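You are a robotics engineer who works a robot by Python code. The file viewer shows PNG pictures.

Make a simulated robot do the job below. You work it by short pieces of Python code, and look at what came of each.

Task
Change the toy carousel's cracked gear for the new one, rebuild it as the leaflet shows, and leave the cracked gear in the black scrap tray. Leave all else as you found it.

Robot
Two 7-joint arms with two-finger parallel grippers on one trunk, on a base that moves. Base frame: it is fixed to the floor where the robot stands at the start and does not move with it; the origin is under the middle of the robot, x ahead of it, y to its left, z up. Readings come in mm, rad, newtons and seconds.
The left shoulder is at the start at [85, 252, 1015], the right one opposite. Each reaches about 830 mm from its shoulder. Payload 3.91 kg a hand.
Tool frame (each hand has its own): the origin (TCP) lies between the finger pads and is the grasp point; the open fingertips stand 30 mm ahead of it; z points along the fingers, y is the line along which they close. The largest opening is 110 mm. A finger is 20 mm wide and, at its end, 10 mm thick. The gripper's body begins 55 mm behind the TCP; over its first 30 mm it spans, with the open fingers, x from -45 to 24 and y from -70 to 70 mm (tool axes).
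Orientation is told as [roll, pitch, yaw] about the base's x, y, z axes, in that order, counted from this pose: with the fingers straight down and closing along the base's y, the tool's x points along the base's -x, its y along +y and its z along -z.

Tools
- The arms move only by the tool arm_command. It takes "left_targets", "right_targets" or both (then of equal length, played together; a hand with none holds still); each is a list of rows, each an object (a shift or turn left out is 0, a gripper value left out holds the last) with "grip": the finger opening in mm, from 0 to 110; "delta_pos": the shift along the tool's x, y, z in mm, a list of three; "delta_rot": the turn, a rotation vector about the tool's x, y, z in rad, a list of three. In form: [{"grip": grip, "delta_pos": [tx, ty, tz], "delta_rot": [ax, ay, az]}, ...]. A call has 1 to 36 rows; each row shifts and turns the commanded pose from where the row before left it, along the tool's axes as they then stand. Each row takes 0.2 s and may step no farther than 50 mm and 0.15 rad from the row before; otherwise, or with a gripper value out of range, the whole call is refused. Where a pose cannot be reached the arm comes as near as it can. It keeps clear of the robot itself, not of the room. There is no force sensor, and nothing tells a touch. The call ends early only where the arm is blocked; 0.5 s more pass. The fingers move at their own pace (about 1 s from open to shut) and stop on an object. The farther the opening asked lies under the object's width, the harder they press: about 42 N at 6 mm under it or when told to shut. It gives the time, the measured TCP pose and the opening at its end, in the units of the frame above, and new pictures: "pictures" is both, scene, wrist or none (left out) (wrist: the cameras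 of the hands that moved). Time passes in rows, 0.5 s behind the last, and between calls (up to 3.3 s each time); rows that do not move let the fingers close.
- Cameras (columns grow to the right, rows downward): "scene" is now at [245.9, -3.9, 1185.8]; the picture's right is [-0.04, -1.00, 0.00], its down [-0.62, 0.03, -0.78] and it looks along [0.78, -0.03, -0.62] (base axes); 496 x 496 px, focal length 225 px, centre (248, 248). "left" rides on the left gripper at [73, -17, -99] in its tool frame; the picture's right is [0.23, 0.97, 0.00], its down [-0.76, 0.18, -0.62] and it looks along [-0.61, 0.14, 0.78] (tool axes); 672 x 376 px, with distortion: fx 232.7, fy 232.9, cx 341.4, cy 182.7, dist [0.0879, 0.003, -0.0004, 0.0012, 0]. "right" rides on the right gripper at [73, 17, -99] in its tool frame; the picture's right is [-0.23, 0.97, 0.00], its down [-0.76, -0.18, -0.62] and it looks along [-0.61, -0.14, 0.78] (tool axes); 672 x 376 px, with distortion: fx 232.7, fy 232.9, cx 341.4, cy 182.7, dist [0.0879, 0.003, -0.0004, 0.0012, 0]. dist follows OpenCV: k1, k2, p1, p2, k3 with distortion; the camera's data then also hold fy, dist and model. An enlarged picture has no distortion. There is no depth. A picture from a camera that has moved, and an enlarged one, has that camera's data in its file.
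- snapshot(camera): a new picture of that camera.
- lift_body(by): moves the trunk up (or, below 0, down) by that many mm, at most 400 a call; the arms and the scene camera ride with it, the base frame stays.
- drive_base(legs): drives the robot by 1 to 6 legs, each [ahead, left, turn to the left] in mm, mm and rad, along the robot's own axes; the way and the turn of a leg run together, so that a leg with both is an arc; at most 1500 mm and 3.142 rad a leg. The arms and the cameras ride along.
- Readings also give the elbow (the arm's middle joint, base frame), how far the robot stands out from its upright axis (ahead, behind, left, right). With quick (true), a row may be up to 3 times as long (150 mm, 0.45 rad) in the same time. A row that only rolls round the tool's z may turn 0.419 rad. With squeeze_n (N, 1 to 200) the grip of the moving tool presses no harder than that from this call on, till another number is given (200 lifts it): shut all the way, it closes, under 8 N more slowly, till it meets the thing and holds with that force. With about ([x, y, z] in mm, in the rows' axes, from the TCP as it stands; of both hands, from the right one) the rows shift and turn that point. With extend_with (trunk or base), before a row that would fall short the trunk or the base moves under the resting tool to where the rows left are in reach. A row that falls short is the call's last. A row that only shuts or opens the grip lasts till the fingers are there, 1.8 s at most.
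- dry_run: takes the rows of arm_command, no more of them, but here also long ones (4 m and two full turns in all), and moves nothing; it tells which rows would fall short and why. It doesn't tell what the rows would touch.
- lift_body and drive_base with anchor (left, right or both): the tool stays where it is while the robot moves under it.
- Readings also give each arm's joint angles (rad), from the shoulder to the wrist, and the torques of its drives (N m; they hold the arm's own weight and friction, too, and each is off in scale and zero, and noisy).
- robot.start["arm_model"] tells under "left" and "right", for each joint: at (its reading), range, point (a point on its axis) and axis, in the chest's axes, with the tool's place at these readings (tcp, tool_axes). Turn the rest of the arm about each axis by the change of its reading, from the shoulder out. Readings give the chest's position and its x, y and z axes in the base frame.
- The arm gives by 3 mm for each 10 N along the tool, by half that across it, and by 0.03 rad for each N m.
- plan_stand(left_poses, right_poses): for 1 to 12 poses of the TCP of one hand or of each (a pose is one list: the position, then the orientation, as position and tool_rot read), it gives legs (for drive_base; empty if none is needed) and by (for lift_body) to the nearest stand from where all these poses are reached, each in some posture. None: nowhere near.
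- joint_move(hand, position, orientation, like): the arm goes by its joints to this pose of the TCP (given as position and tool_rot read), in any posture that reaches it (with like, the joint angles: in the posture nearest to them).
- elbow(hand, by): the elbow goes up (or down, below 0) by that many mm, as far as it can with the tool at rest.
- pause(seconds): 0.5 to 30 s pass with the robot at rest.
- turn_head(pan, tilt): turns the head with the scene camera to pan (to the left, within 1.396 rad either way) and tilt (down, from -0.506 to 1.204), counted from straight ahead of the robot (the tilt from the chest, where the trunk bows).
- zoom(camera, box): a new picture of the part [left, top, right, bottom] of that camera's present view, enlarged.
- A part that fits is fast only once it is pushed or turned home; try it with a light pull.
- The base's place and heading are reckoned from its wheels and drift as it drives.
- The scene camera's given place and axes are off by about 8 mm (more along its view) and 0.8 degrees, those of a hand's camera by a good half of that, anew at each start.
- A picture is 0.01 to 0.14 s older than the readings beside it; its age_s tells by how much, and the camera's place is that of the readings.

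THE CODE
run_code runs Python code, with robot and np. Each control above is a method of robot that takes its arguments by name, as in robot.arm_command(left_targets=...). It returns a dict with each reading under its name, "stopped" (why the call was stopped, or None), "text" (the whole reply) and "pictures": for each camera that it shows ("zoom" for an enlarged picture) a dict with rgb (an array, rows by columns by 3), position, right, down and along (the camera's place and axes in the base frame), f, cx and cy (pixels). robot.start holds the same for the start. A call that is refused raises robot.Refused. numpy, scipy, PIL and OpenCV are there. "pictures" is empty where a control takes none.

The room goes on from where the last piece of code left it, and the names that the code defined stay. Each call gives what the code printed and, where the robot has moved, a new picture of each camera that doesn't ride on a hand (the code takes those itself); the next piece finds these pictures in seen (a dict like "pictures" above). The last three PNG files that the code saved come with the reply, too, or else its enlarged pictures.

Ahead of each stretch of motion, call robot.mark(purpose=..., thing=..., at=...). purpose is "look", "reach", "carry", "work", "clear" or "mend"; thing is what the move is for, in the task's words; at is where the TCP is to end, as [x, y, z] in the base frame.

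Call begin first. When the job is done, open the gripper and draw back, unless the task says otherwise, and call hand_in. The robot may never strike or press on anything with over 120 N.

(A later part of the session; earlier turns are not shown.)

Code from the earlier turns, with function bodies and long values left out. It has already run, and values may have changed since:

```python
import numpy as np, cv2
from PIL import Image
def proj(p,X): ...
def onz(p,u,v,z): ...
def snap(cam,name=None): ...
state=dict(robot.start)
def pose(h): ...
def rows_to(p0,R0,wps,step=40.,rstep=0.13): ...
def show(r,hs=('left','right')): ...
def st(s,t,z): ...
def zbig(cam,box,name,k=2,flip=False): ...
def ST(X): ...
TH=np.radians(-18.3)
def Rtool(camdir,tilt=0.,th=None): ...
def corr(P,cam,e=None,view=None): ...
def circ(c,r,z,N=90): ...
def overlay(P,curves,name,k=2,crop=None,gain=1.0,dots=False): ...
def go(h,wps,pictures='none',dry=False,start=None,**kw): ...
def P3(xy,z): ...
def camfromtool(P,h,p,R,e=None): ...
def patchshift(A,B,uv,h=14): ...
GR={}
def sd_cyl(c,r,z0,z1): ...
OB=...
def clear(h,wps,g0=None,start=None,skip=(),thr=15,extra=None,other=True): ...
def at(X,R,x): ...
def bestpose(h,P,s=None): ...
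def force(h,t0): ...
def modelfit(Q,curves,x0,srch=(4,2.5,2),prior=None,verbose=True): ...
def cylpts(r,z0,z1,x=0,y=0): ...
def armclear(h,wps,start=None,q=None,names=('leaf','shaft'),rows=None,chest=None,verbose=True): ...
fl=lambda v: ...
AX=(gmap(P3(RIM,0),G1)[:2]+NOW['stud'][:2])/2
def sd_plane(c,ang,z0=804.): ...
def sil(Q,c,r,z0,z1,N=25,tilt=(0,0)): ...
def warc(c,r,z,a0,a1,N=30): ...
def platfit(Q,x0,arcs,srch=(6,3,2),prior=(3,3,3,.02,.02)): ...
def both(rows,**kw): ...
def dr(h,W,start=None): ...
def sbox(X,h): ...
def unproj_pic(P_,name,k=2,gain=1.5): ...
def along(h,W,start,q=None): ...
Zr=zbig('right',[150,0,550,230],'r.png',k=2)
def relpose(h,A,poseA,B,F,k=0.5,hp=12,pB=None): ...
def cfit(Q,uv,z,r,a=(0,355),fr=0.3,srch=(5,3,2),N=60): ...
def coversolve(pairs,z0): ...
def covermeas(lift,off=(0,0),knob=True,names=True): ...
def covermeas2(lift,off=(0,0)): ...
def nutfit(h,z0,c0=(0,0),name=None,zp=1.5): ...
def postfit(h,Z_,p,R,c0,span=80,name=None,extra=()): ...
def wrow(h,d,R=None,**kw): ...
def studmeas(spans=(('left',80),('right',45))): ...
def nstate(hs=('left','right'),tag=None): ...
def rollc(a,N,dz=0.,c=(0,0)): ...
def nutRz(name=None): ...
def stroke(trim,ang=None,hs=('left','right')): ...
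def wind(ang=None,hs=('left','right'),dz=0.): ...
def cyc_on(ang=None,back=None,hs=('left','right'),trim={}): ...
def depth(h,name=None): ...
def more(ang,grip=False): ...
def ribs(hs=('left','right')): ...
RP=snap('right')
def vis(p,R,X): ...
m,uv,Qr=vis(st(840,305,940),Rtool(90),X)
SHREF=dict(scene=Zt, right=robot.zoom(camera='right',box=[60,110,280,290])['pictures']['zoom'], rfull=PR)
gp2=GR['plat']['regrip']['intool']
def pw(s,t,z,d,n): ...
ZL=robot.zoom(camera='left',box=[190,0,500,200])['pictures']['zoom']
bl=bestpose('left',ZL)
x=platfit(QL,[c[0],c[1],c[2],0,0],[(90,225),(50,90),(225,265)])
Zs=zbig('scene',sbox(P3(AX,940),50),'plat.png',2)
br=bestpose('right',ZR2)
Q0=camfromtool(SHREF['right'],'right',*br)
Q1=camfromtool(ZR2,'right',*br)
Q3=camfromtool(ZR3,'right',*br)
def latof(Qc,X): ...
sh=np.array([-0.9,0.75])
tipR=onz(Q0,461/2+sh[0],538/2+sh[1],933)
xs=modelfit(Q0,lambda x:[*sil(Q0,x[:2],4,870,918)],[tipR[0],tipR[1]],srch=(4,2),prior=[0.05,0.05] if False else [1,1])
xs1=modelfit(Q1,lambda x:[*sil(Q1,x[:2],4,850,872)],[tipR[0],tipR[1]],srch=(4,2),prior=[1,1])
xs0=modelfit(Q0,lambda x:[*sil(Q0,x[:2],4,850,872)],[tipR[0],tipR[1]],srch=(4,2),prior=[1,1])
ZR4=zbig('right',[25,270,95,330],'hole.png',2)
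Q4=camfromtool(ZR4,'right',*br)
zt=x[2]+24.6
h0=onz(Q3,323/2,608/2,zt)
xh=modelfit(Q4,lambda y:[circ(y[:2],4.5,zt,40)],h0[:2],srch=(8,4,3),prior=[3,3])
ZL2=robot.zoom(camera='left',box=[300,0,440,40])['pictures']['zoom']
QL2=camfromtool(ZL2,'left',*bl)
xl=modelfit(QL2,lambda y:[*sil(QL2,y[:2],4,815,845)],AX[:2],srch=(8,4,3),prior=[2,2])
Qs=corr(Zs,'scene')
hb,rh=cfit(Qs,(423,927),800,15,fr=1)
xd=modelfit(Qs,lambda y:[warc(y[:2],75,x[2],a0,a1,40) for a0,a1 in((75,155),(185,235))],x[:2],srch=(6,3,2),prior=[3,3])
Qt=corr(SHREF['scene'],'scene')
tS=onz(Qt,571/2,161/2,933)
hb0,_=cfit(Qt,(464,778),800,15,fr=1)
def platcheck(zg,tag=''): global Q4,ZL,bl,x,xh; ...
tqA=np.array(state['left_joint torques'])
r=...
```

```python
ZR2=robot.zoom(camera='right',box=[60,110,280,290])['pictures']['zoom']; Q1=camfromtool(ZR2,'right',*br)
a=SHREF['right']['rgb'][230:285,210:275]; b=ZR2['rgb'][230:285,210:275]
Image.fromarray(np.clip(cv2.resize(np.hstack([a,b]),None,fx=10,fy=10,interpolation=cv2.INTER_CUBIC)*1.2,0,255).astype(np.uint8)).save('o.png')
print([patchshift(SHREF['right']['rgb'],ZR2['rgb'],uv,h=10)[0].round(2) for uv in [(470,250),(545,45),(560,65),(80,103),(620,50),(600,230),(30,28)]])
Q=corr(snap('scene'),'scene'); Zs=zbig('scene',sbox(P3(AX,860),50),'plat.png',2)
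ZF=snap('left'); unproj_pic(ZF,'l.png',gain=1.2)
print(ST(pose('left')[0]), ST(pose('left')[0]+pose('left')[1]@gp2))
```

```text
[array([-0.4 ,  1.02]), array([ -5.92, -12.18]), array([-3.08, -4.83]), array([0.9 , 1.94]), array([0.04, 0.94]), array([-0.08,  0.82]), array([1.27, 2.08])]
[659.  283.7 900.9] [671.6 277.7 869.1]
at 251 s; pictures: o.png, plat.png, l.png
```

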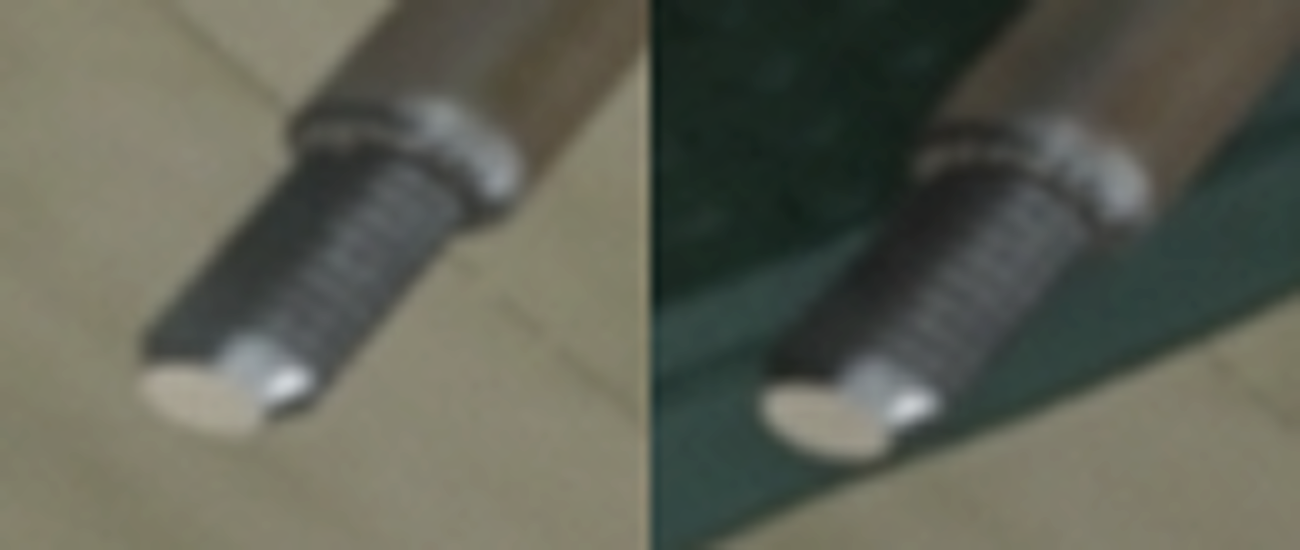

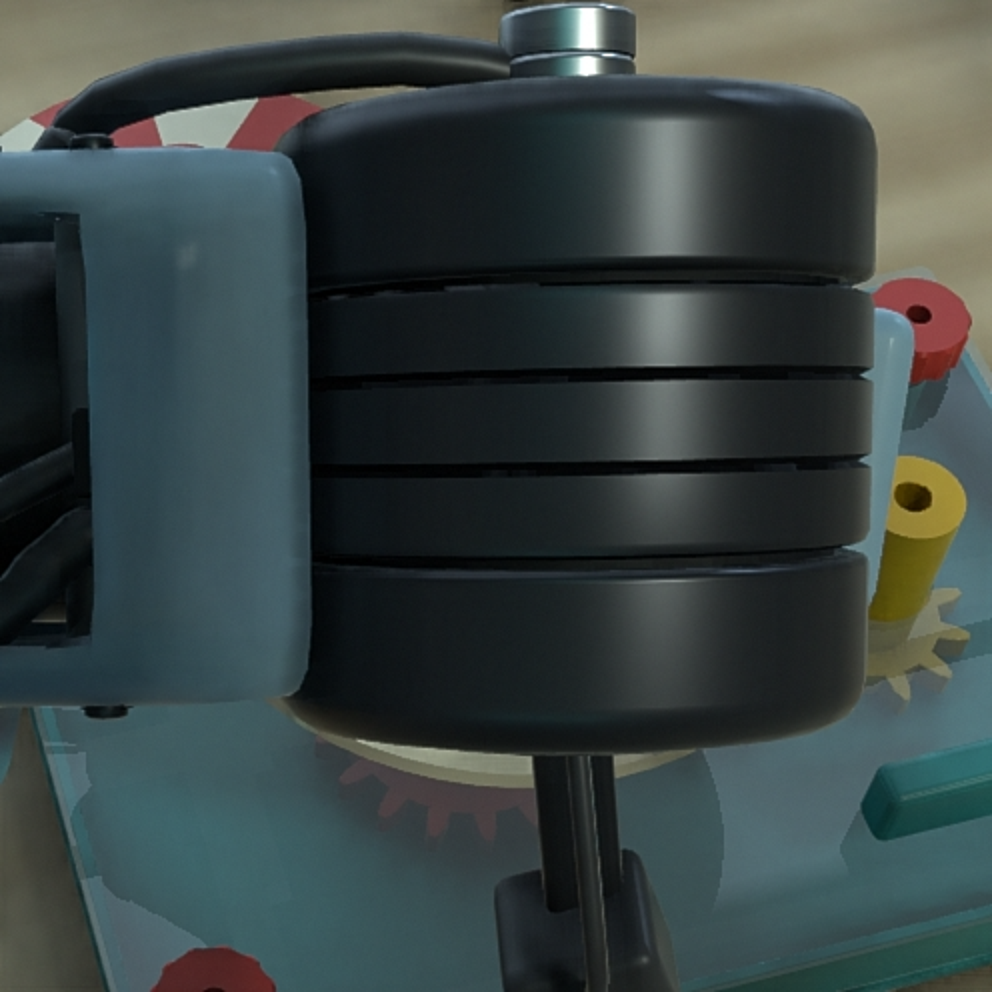

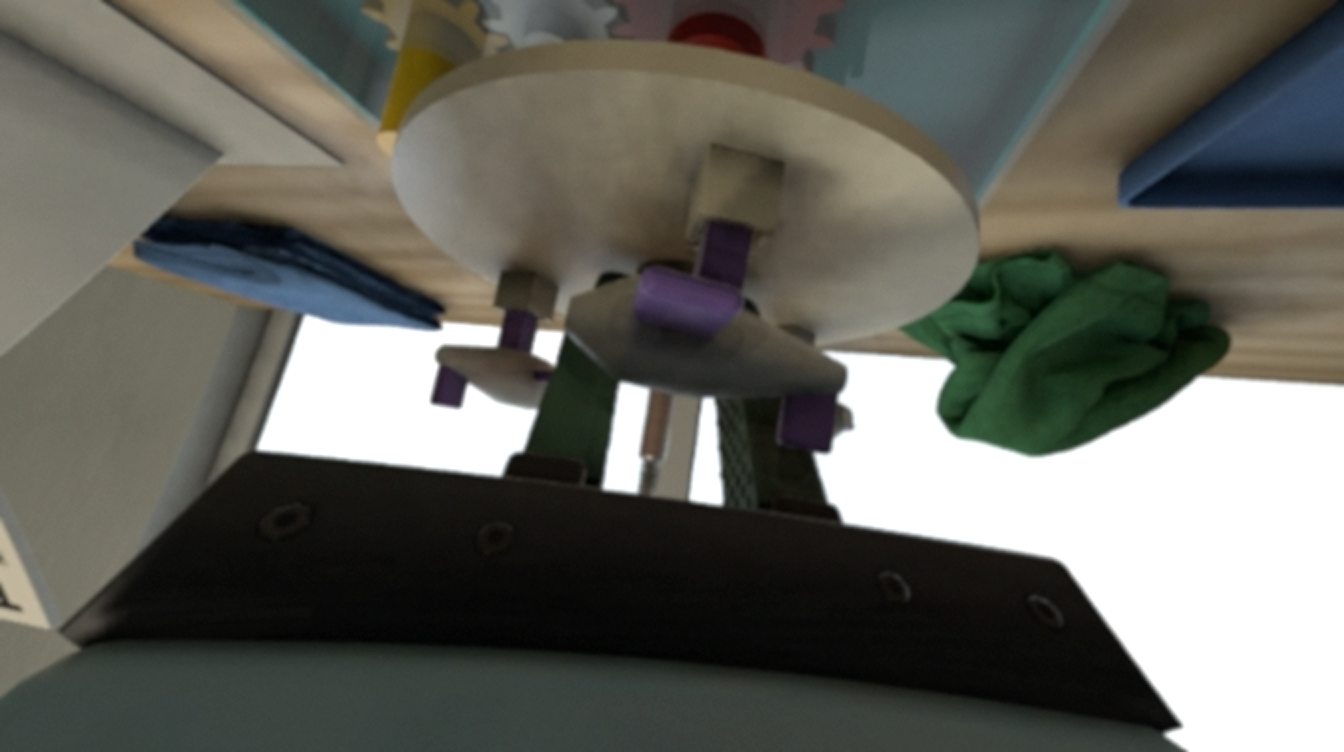

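```python
r=both({'left':[wrow('left',st(-0.8,-0.7,-14)),wrow('left',st(-0.2,-0.1,-20)),wrow('left',st(-0.2,0,-16)),wrow('left',st(0,0,-9)),wrow('left',st(0,0,-3.5)),wrow('left',st(0,0,-2))]}); show(r,('left',)); print('F',force('left',tqA))
platcheck(804)
print(ST(pose('left')[0]), ST(bl[0]))
```

```text
left [712.4  62.7 836.2] [ 0.002 -0.701 -0.756] grip 26.9 q [ 1.74 -0.03 -1.66  1.73  0.53 -1.47  1.47] elb [778. 414. 998.]
F [-5.8  0.4  0.6]
fit [722.584  52.243 804.314  -0.004  -0.001] +- [0.016 0.017 0.014 0.    0.   ] n 120 med 0.09
disc [669.6 276.5 804.3] in tool [ 9.79 -0.   33.44] was [ 9.79 -0.   33.38]
L: disc-shaft 0.97
R shift [array([ 4.5 , -5.29]), array([ 6.05, 11.66]), array([-0.23,  1.09])]
[656.7 283.2 836.2] [656.9 282.4 836.2]
at 252 s; pictures: scene, hole.png, r.png
```

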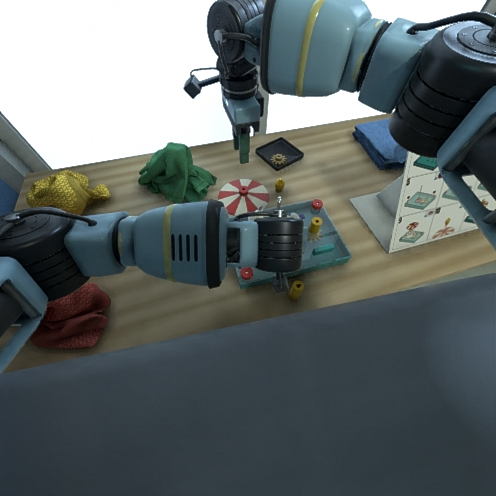

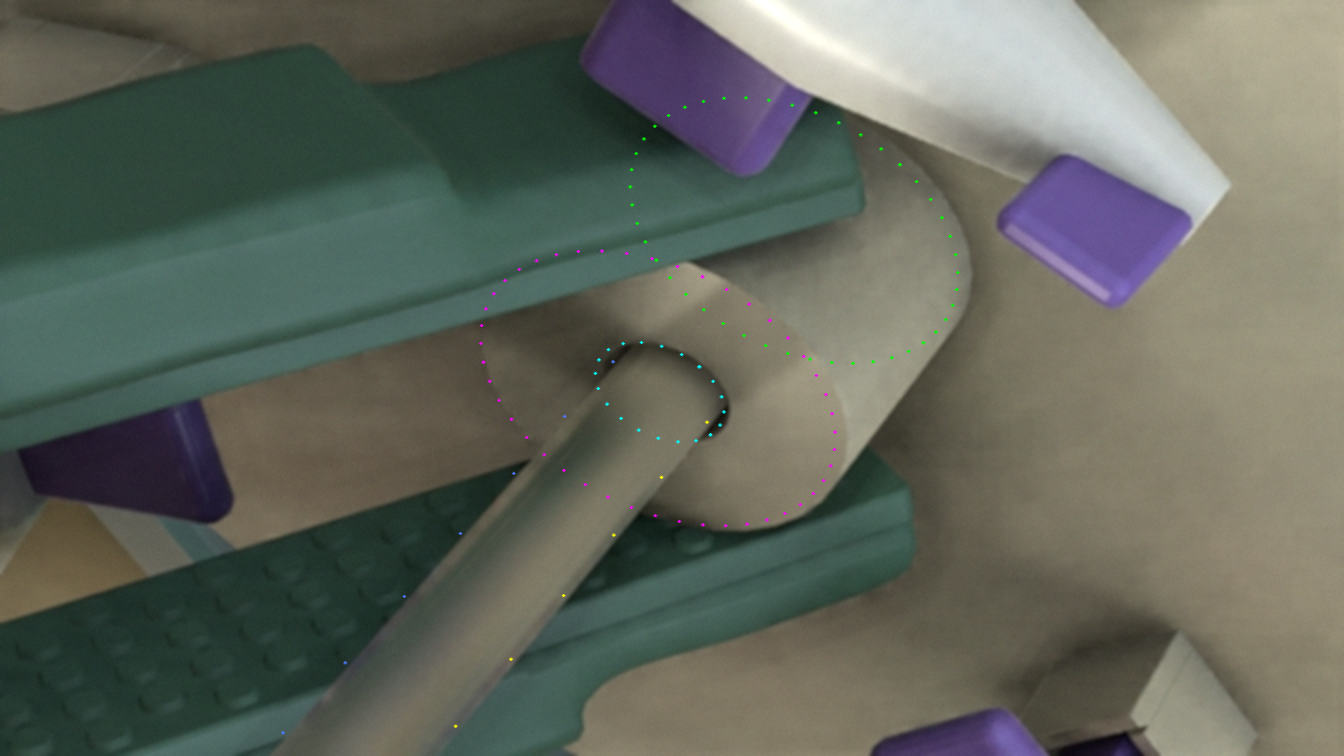

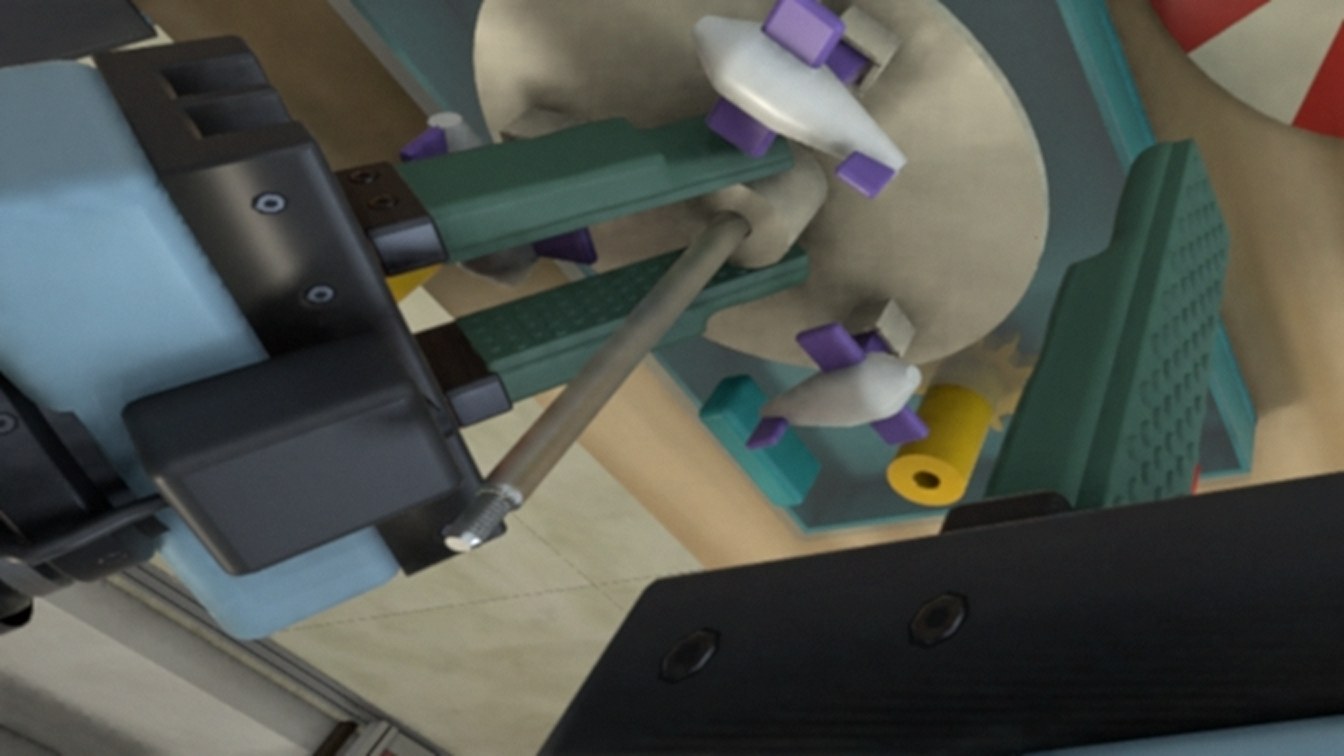

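```python
import types
cl=dict(zip(OB['planeP0'].__code__.co_freevars,[c_.cell_contents for c_ in OB['planeP0'].__closure__])); print({k:(v if not callable(v) else 'f') for k,v in cl.items()}, OB['planeP0'].__qualname__)
for k in ['planeP1','planeP2']:
    cl=dict(zip(OB[k].__code__.co_freevars,[c_.cell_contents for c_ in OB[k].__closure__])); print(np.degrees(np.arctan2(cl['A'][1,0],cl['A'][0,0])))
Q=corr(snap('scene'),'scene'); Zs=zbig('scene',sbox(st(529.8,273.9,790),20),'slv.png',2)
ims=[cv2.resize(GR['sleeve'][k]['rgb'],(800,int(800*GR['sleeve'][k]['rgb'].shape[0]/GR['sleeve'][k]['rgb'].shape[1])),interpolation=cv2.INTER_CUBIC) for k in ['pic','parkpic']]
H=max(i.shape[0] for i in ims); ims=[np.pad(i,((0,H-i.shape[0]),(0,0),(0,0))) for i in ims]
Image.fromarray(np.clip(np.hstack(ims)*1.3,0,255).astype(np.uint8)).save('pp.png')
```

```text
{'A': array([[-0.017, -1.   ,  0.   ],
       [ 1.   , -0.017,  0.   ],
       [ 0.   ,  0.   ,  1.   ]]), 'c': array([585.4, 474.4]), 'fin': 'f', 'sock': 'f', 'wing': 'f', 'z0': 765.3} sd_plane.<locals>.f
-29.000000000000004
-149.0
at 252 s; pictures: slv.png, pp.png
```

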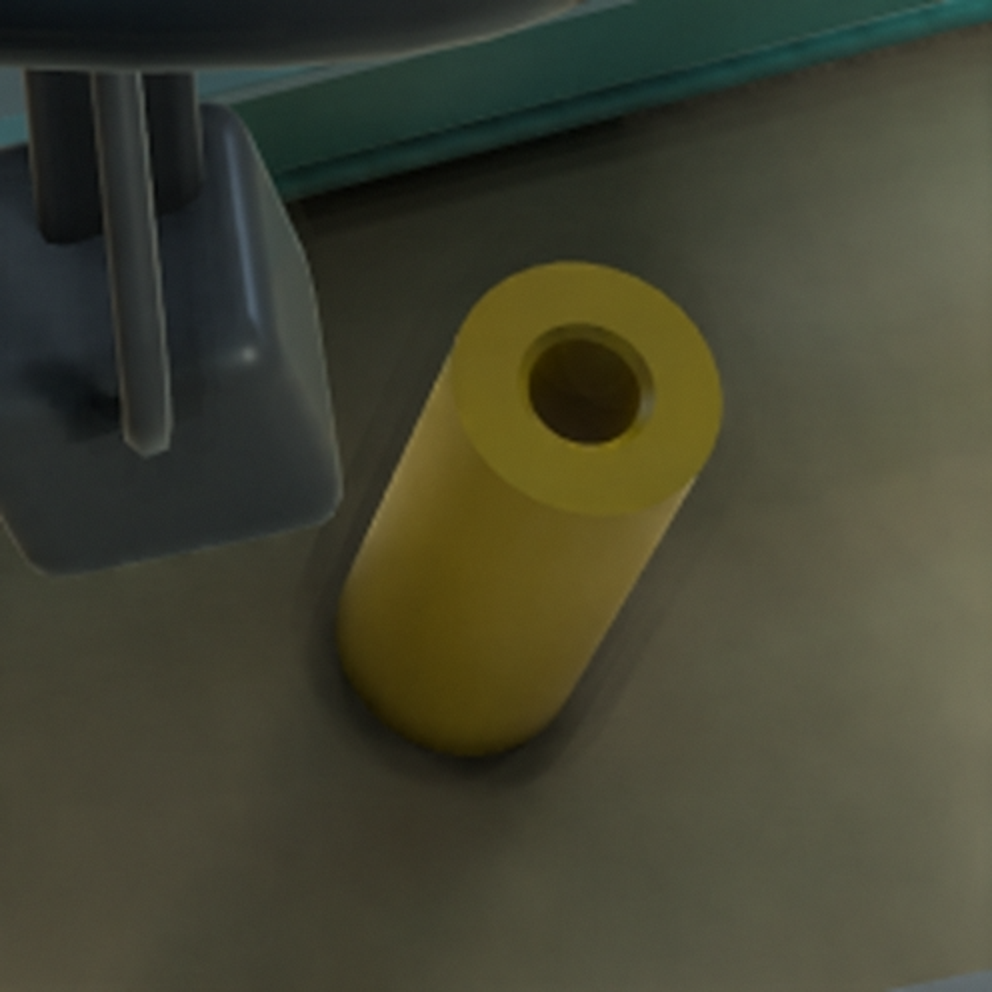

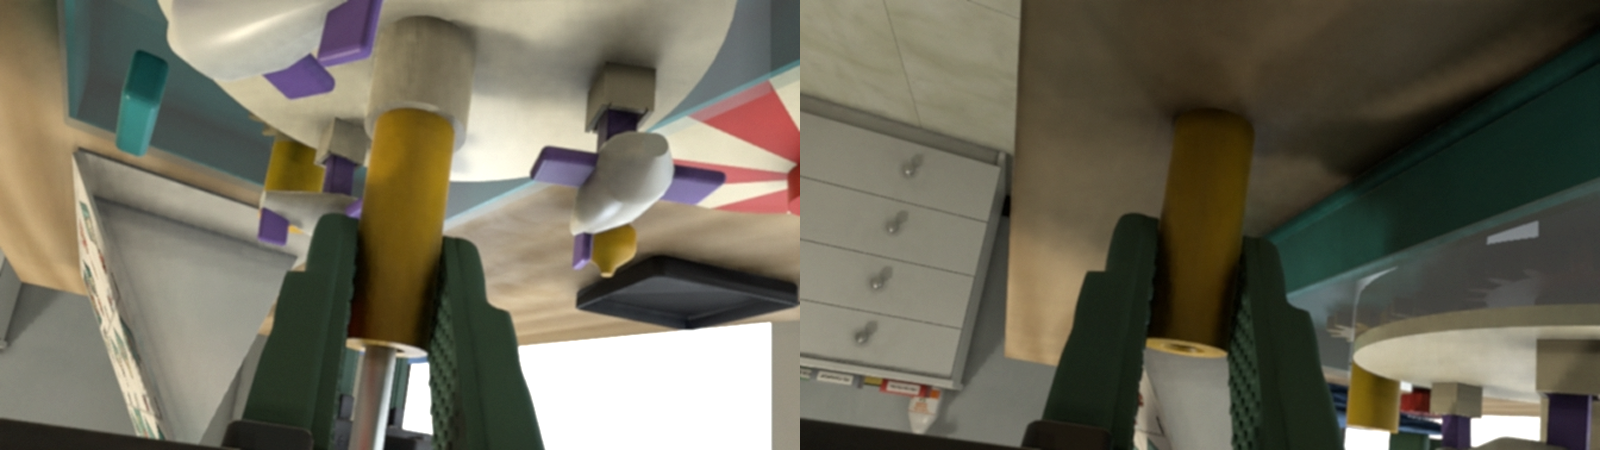

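```python
axs=ST(P3(AX,0))[:2]
OB['platP']=sd_cyl(axs,75,799.4,804.5); OB['hubP']=sd_cyl(axs,13.5,804,829)
for i,a_ in enumerate((91,-29,-149)): OB['planeP%d'%i]=sd_plane(axs,a_+66.7,805.7)
Qs=corr(Zs,'scene'); sv,rs=cfit(Qs,(587,386),819.6,10.8); print('sleeve top',ST(sv),rs)
ps,Rs=GR['sleeve']['park']; pl,Rl=pose('left')
gS=Rs.T@(P3(GR['sleeve']['parkxy'],759.6)-ps); print('bottom in tool',gS.round(2),ST(P3(GR['sleeve']['parkxy'],0)))
preS=ps-Rs[:,2]*40
WS0=[dict(p=pl,R=Rl,grip=35,n=1),dict(p=pl-Rl[:,2]*20,n=1),dict(p=pl-Rl[:,2]*62,n=2)]
WS=[dict(p=st(592,312,897),R=Rtool(144,40),n=2),dict(p=st(545,322,882),R=Rtool(118,40),n=4),dict(p=st(523,320,860),R=Rtool(102,40),n=3),dict(p=preS,R=Rs,n=2)]
clear('left',WS0+WS+[dict(p=ps,R=Rs,n=2)],g0=35,thr=22); armclear('left',WS0+WS); print(dr('left',WS0+WS+[dict(p=ps,R=Rs,n=2)])); along('left',WS0+WS,pose('left')); print(ST(preS))
clear('left',WS,start=(pl-Rl[:,2]*62,Rl),g0=35,thr=25)
```

```text
sleeve top [529.4 274.2 819.6] 10.973180317650723
bottom in tool [27.86 -0.08 50.07] [529.8 273.9   0. ]
17 rows; close: {('finger', 'platP'): (2.3, 0), ('finger', 'hubP'): (3.2, 0), ('finger', 'planeP0'): (4.2, 4), ('finger', 'planeP1'): (5.9, 0), ('finger', 'sleeveP'): (6.4, 16), ('finger', 'redhub'): (7.0, 0), ('body', 'shaft'): (10.1, 0), ('body', 'planeP0'): (10.4, 0), ('finger', 'base'): (11.4, 16), ('finger', 'planeP2'): (11.7, 1), ('finger', 'shaft'): (12.7, 0)}
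arm clear {'leaf': (300, 0), 'shaft': (95, 0), 'right': (119, 3)} min joint margins [1.13 0.38 0.81 0.3  2.12 0.37 1.48] end q [ 1.82  0.21 -1.75  2.15  0.74 -0.98  0.82] elb [ 621.  714. 1018.]
(17, 'every row is in reach')
 leaf [299, 311, 324, 337, 357, 375, 387, 398, 407, 415, 417, 417, 416, 411, 405]
 j7 [1.47, 1.49, 1.51, 1.52, 1.48, 1.43, 1.36, 1.28, 1.2, 1.12, 1.04, 0.96, 0.87, 0.85, 0.82]
 j4 [1.73, 1.8, 1.86, 1.92, 2.0, 2.07, 2.11, 2.15, 2.19, 2.21, 2.21, 2.21, 2.2, 2.17, 2.15]
 step 21.0 0.113
[523.7 310.4 846.3]
11 rows; close: {('finger', 'planeP0'): (4.2, 0), ('finger', 'sleeveP'): (13.0, 10)}
at 252 s; pictures: scene
```

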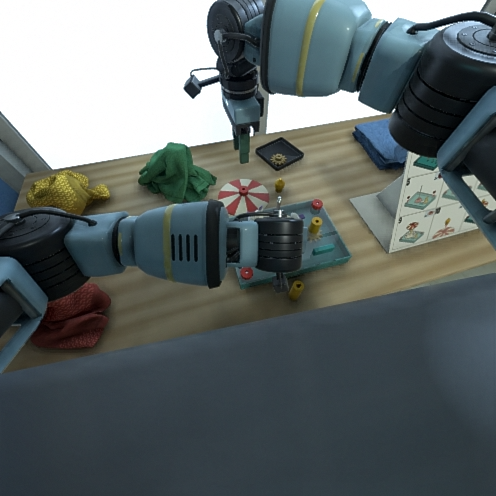

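```python
WS0=[dict(p=pl,R=Rl,grip=35,n=1),dict(p=pl-Rl[:,2]*18+[0,0,2],n=1),dict(p=pl-Rl[:,2]*70+[0,0,6],n=2)]
WS=[dict(p=st(588,314,904),R=Rtool(144,40),n=2),dict(p=st(545,322,885),R=Rtool(118,40),n=4),dict(p=st(523,320,860),R=Rtool(102,40),n=3),dict(p=preS,R=Rs,n=2)]
clear('left',WS0+WS,g0=35,thr=14)
robot.mark(purpose='clear',thing='platform',at=fl(WS0[-1]['p']))
rows,pe,Re=rows_to(pl,Rl,WS0); rows[0]=dict(grip=35.)
r=both({'left':rows}); show(r,('left',)); assert not r.get('stopped')
robot.mark(purpose='reach',thing='yellow sleeve',at=fl(ps))
r=go('left',WS,start=(pe,Re))
ZL=zbig('left',[220,20,470,230],'l.png',2); bl=bestpose('left',ZL); QL=camfromtool(ZL,'left',*bl)
Q=corr(snap('scene'),'scene'); Zs=zbig('scene',sbox(st(620,275,820),65),'plat.png',2)
```

```text
15 rows; close: {('finger', 'platP'): (2.3, 0), ('finger', 'hubP'): (3.2, 0), ('finger', 'planeP0'): (4.9, 0), ('finger', 'planeP1'): (5.9, 0), ('finger', 'redhub'): (7.0, 0), ('body', 'shaft'): (10.1, 0), ('body', 'planeP0'): (10.4, 0), ('finger', 'planeP2'): (11.0, 1), ('finger', 'shaft'): (12.7, 0), ('finger', 'sleeveP'): (13.0, 14)}
left [675.7  93.9 896. ] [ 0.001 -0.701 -0.756] grip 34.9 q [ 1.8  -0.01 -1.58  1.95  0.61 -1.67  1.53] elb [ 784.  415. 1018.]
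11 rows; t 256.2 err [-0.6 -0.1 -0.2] rot [-0.001 -0.002  0.001]
left [594.  130.1 846.1] [ 0.    -0.703 -1.717] grip 34.9 q [ 1.82  0.21 -1.75  2.15  0.73 -0.99  0.83] elb [ 817.  484. 1019.]
   elbow st [ 623.3  716.1 1019.2] leaf 710 chest [390.2, 349.4, 1117.0]
at 256 s; pictures: scene, l.png, plat.png
```

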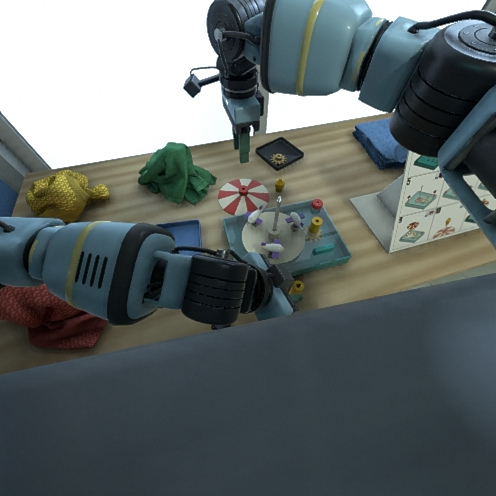

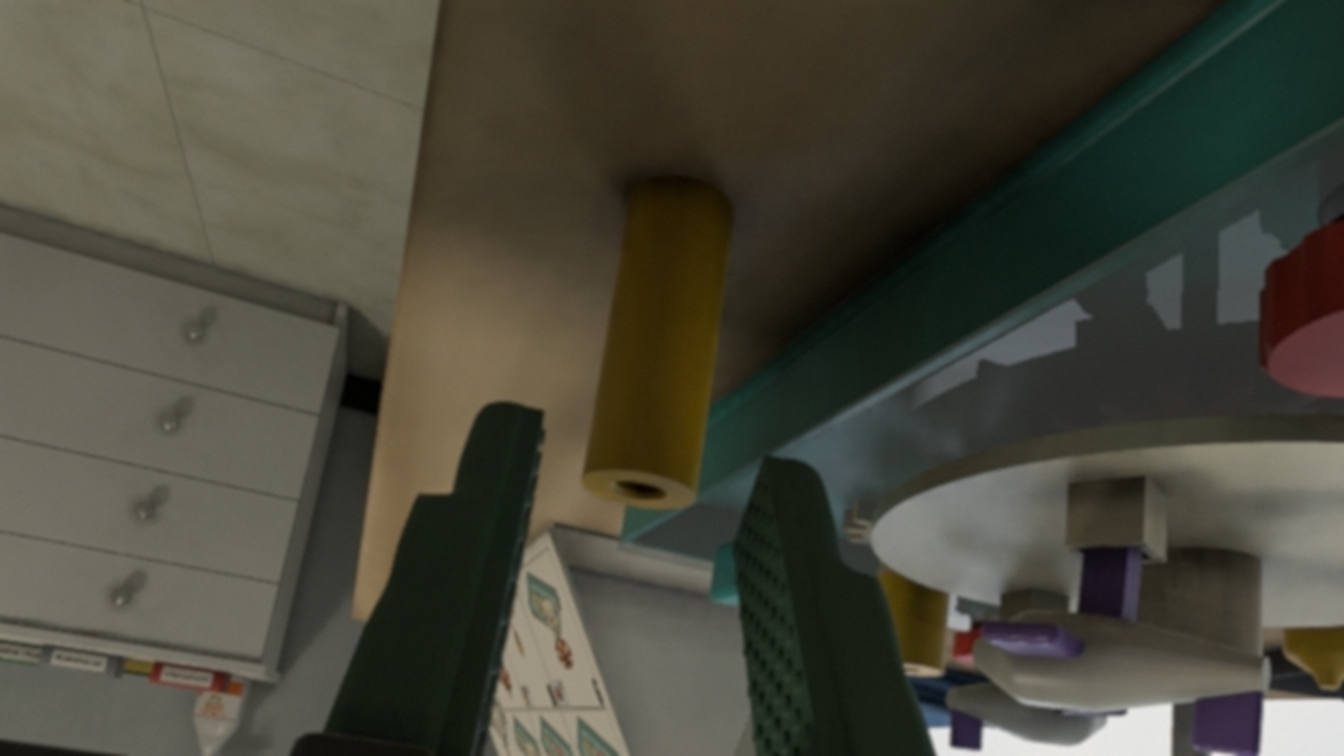

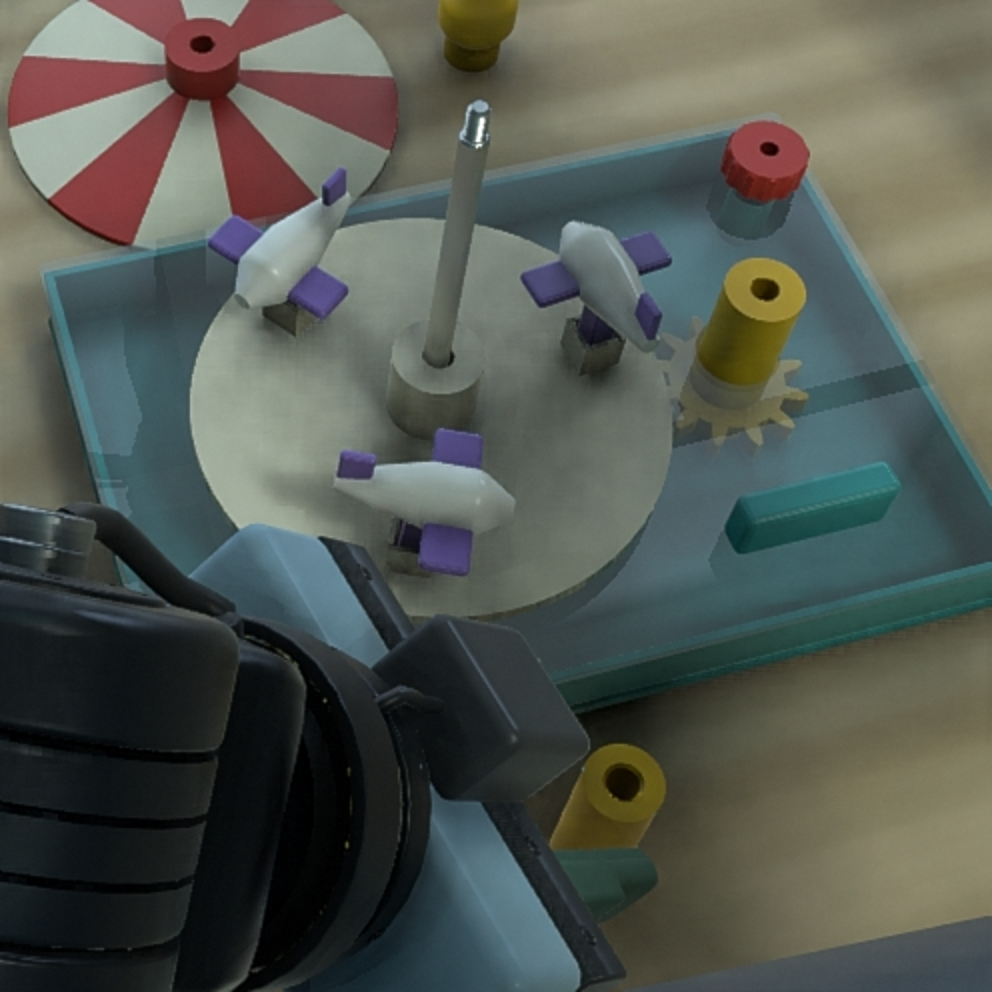

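```python
def slvcur(Qc,zb=None):
    def f(y):
        c=y[:2]; z0=y[2]; tl=(y[3],y[4]) if len(y)>3 else (0,0)
        ct=c+np.array(tl)*30; cb=c-np.array(tl)*30
        az=np.degrees(np.arctan2(*(np.array(Qc['position'])[:2]-c)[::-1])-TH)
        return [*sil(Qc,c,10.8,z0+3,z0+57,tilt=tl),circ(ct,10.8,z0+60,60),warc(cb,10.8,z0,az-70,az+70,25)]
    return f
xs=modelfit(QL,slvcur(QL),[*GR['sleeve']['parkxy'],759.6],srch=(7,4,2),prior=[3,3,3]); print(ST(xs))
overlay(QL,slvcur(QL)(xs),'l.png',k=2,gain=1.6,dots=True)
d=bl[1].T@(xs-bl[0])-gS; print(d.round(2))
Qs=corr(Zs,'scene'); tS=onz(Qs,479/2,106/2,933); print('tip',ST(tS)); Zt=zbig('scene',sbox(P3(AX,922),12),'tip.png',1.5)
SHREF2=dict(scene=Zt,right=robot.zoom(camera='right',box=[70,190,190,290])['pictures']['zoom'],big=Zs)
xp=modelfit(Qs,lambda y:[warc(y[:2],75,y[2],a0,a1,30) for a0,a1 in((-20,20),(60,110),(170,255))]+[circ(y[:2],13.5,y[2]+24.6,40)],[AX[0],AX[1],804.4],srch=(5,3,2),prior=[3,3,3]); print(ST(xp))
```

```text
fit [588.672  93.627 759.92 ] +- [0.022 0.102 0.054] n 133 med 0.22
[529.5 273.7 759.9]
[ 0.45  1.14 39.43]
tip [668.7 277.2 933. ]
fit [720.743  53.116 804.214] +- [0.067 0.065 0.139] n 112 med 0.12
[667.6 276.7 804.2]
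at 256 s; pictures: l.png, tip.png
```

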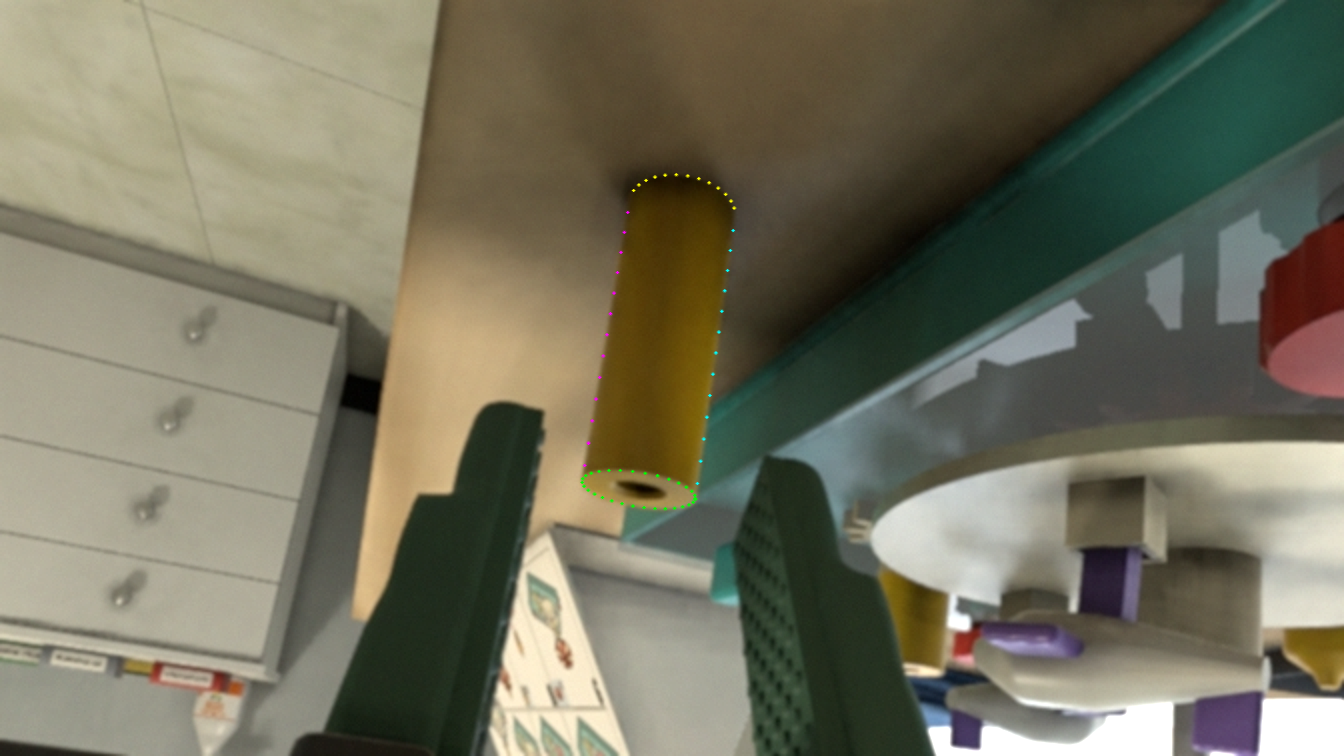

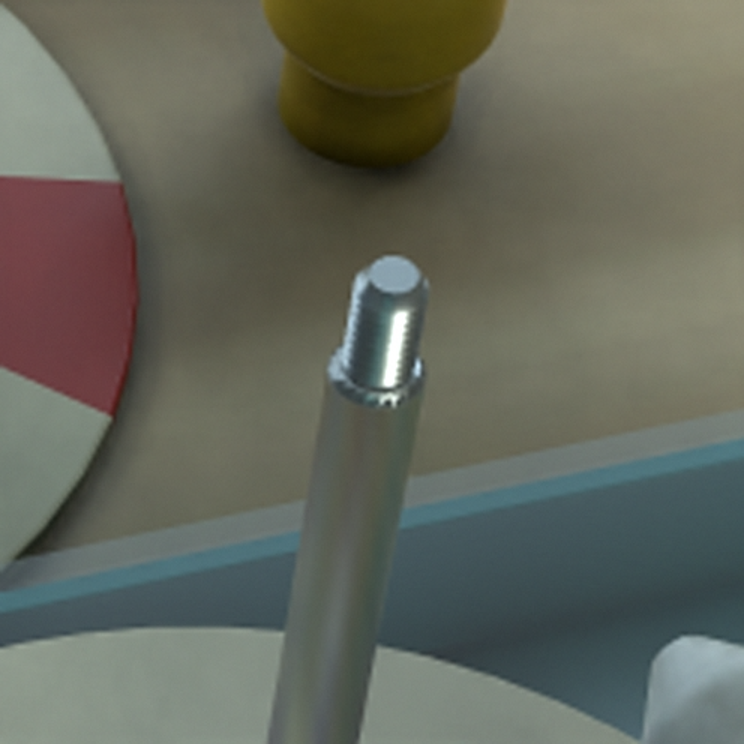

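```python
r=both({'left':[dict(delta_pos=fl(d*[1,1,0.55])),dict(delta_pos=fl(d*[0,0,0.45])),dict(delta_pos=[0,0,0]),dict(grip=0.)]}); show(r,('left',))
ZL=zbig('left',[220,20,470,230],'l.png',2); bl=bestpose('left',ZL); QL=camfromtool(ZL,'left',*bl)
xs=modelfit(QL,slvcur(QL),[*xs,0,0],srch=(5,3,2),prior=[3,3,3,.01,.01]); print(ST(xs[:3]))
overlay(QL,slvcur(QL)(xs),'l.png',k=2,gain=1.6,dots=True)
gS2=bl[1].T@(xs[:3]-bl[0]); print(gS2.round(2),gS.round(2)); GR['sleeve']['regrip']=dict(pic=ZL,pose=bl,intool=gS2)
pl,Rl=pose('left')
slload=(cylpts(10.8,0,60)@Rl)+gS2
def sw(s,t,z,d_,n): R_=Rtool(d_,40); return dict(p=at(st(s,t,z),R_,gS2),R=R_,n=n)
WV=[dict(p=pl+[0,0,12],R=Rl,n=1),sw(535,274,830,101,2),sw(575,275,905,104,3),sw(630,276,948,108,3),sw(660,277,947,110,2),sw(668.9,276.8,941,110,2)]
clear('left',WV,skip=('sleeveP',),extra=slload,thr=22); armclear('left',WV); print(dr('left',WV)); along('left',WV,pose('left')); print(ST(WV[-1]['p']))
```

```text
left [589.9 104.1 814.9] [ 0.002 -0.703 -1.717] grip 20.7 q [ 1.76  0.14 -1.78  2.02  0.69 -0.95  0.8 ] elb [804. 463. 998.]
fit [588.361  92.051 758.403   0.007  -0.007] +- [0.02  0.227 0.058 0.001 0.005] n 107 med 0.21
[529.7 272.1 758.4]
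[27.45  0.15 50.08] [27.86 -0.08 50.07]
13 rows; close: {('load', 'table'): (4.9, 0), ('load', 'shaft'): (9.2, 12), ('finger', 'base'): (19.9, 0)}
arm clear {'leaf': (373, 12), 'shaft': (161, 0), 'right': (90, 12)} min joint margins [0.86 0.55 0.8  0.42 1.6  0.93 2.19] end q [ 2.09  0.2  -1.48  1.81  1.26 -1.05  0.55] elb [ 635.  711. 1114.]
(13, 'every row is in reach')
 leaf [377, 382, 387, 388, 389, 390, 387, 385, 384, 380, 376, 374, 372]
 j7 [0.8, 0.81, 0.81, 0.8, 0.77, 0.74, 0.71, 0.67, 0.64, 0.61, 0.58, 0.57, 0.55]
 j4 [2.04, 2.07, 2.1, 2.09, 2.07, 2.05, 2.01, 1.96, 1.91, 1.87, 1.84, 1.82, 1.81]
 step 29.7 0.023
[664.9 287.2 997. ]
at 258 s; pictures: scene, l.png
```

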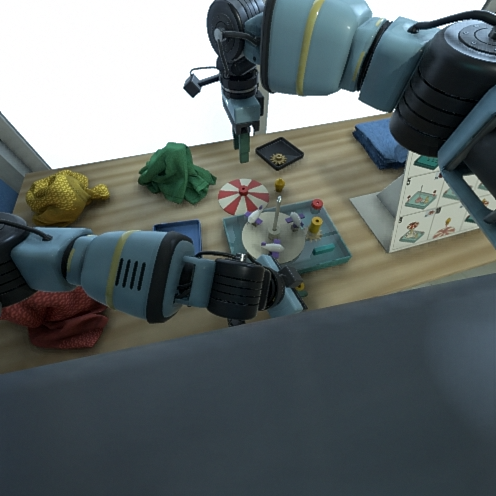

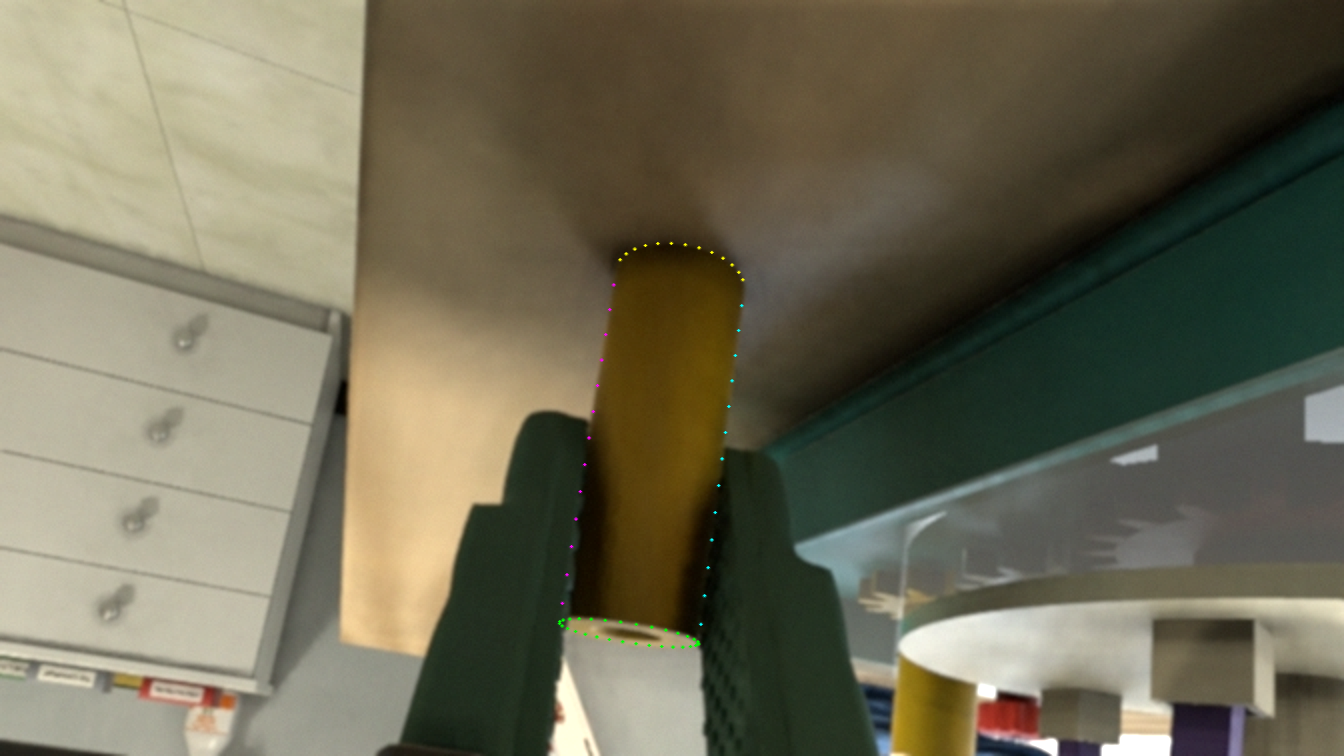

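```python
robot.mark(purpose='carry',thing='yellow sleeve',at=fl(at(P3(AX,829),Rtool(110,40),gS2)))
r=go('left',WV)
def slvcheck(zb):
    global bl,QL,Qs,Qr,xl,xr,xsn,Zr,Zs,ZL
    ZL=robot.zoom(camera='left',box=[260,10,440,210])['pictures']['zoom']; bl=bestpose('left',ZL); QL=camfromtool(ZL,'left',*bl)
    c=bl[0]+bl[1]@gS2; print('expected',ST(c))
    Q=corr(snap('scene'),'scene'); uv=proj(Q,P3(AX,zb+12)); Zs=robot.zoom(camera='scene',box=[int(uv[0]-28),int(uv[1]-28),int(uv[0]+28),int(uv[1]+28)])['pictures']['zoom']; Qs=corr(Zs,'scene')
    Q_=camfromtool(RP,'right',*br); uv=proj(Q_,P3(AX,zb+12)); u0=max(0,int(uv[0]-85)); Zr=robot.zoom(camera='right',box=[u0,int(uv[1]-65),u0+170,min(376,int(uv[1]+65))])['pictures']['zoom']; Qr=camfromtool(Zr,'right',*br)
    for Qc,nm in((QL,'l.png'),(Qs,'s.png'),(Qr,'r.png')):
        overlay(Qc,[*slvcur(Qc)(c),*sil(Qc,AX,4,830,922)],nm,k=2,gain=1.3,dots=True)
    return c
c=slvcheck(941)
```

```text
13 rows; t 260.6 err [-0.2  0.3 -0.4] rot [-0.002 -0.     0.001]
left [721.3  64.2 996.6] [ 0.   -0.7  -1.54] grip 20.7 q [ 2.09  0.2  -1.48  1.81  1.25 -1.04  0.56] elb [ 826.  474. 1116.]
   elbow st [ 635.2  709.4 1116. ] leaf 710 chest [389.7, 349.0, 1119.0]
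expected [669.  276.7 940.6]
at 261 s; pictures: scene, l.png, s.png, r.png
```

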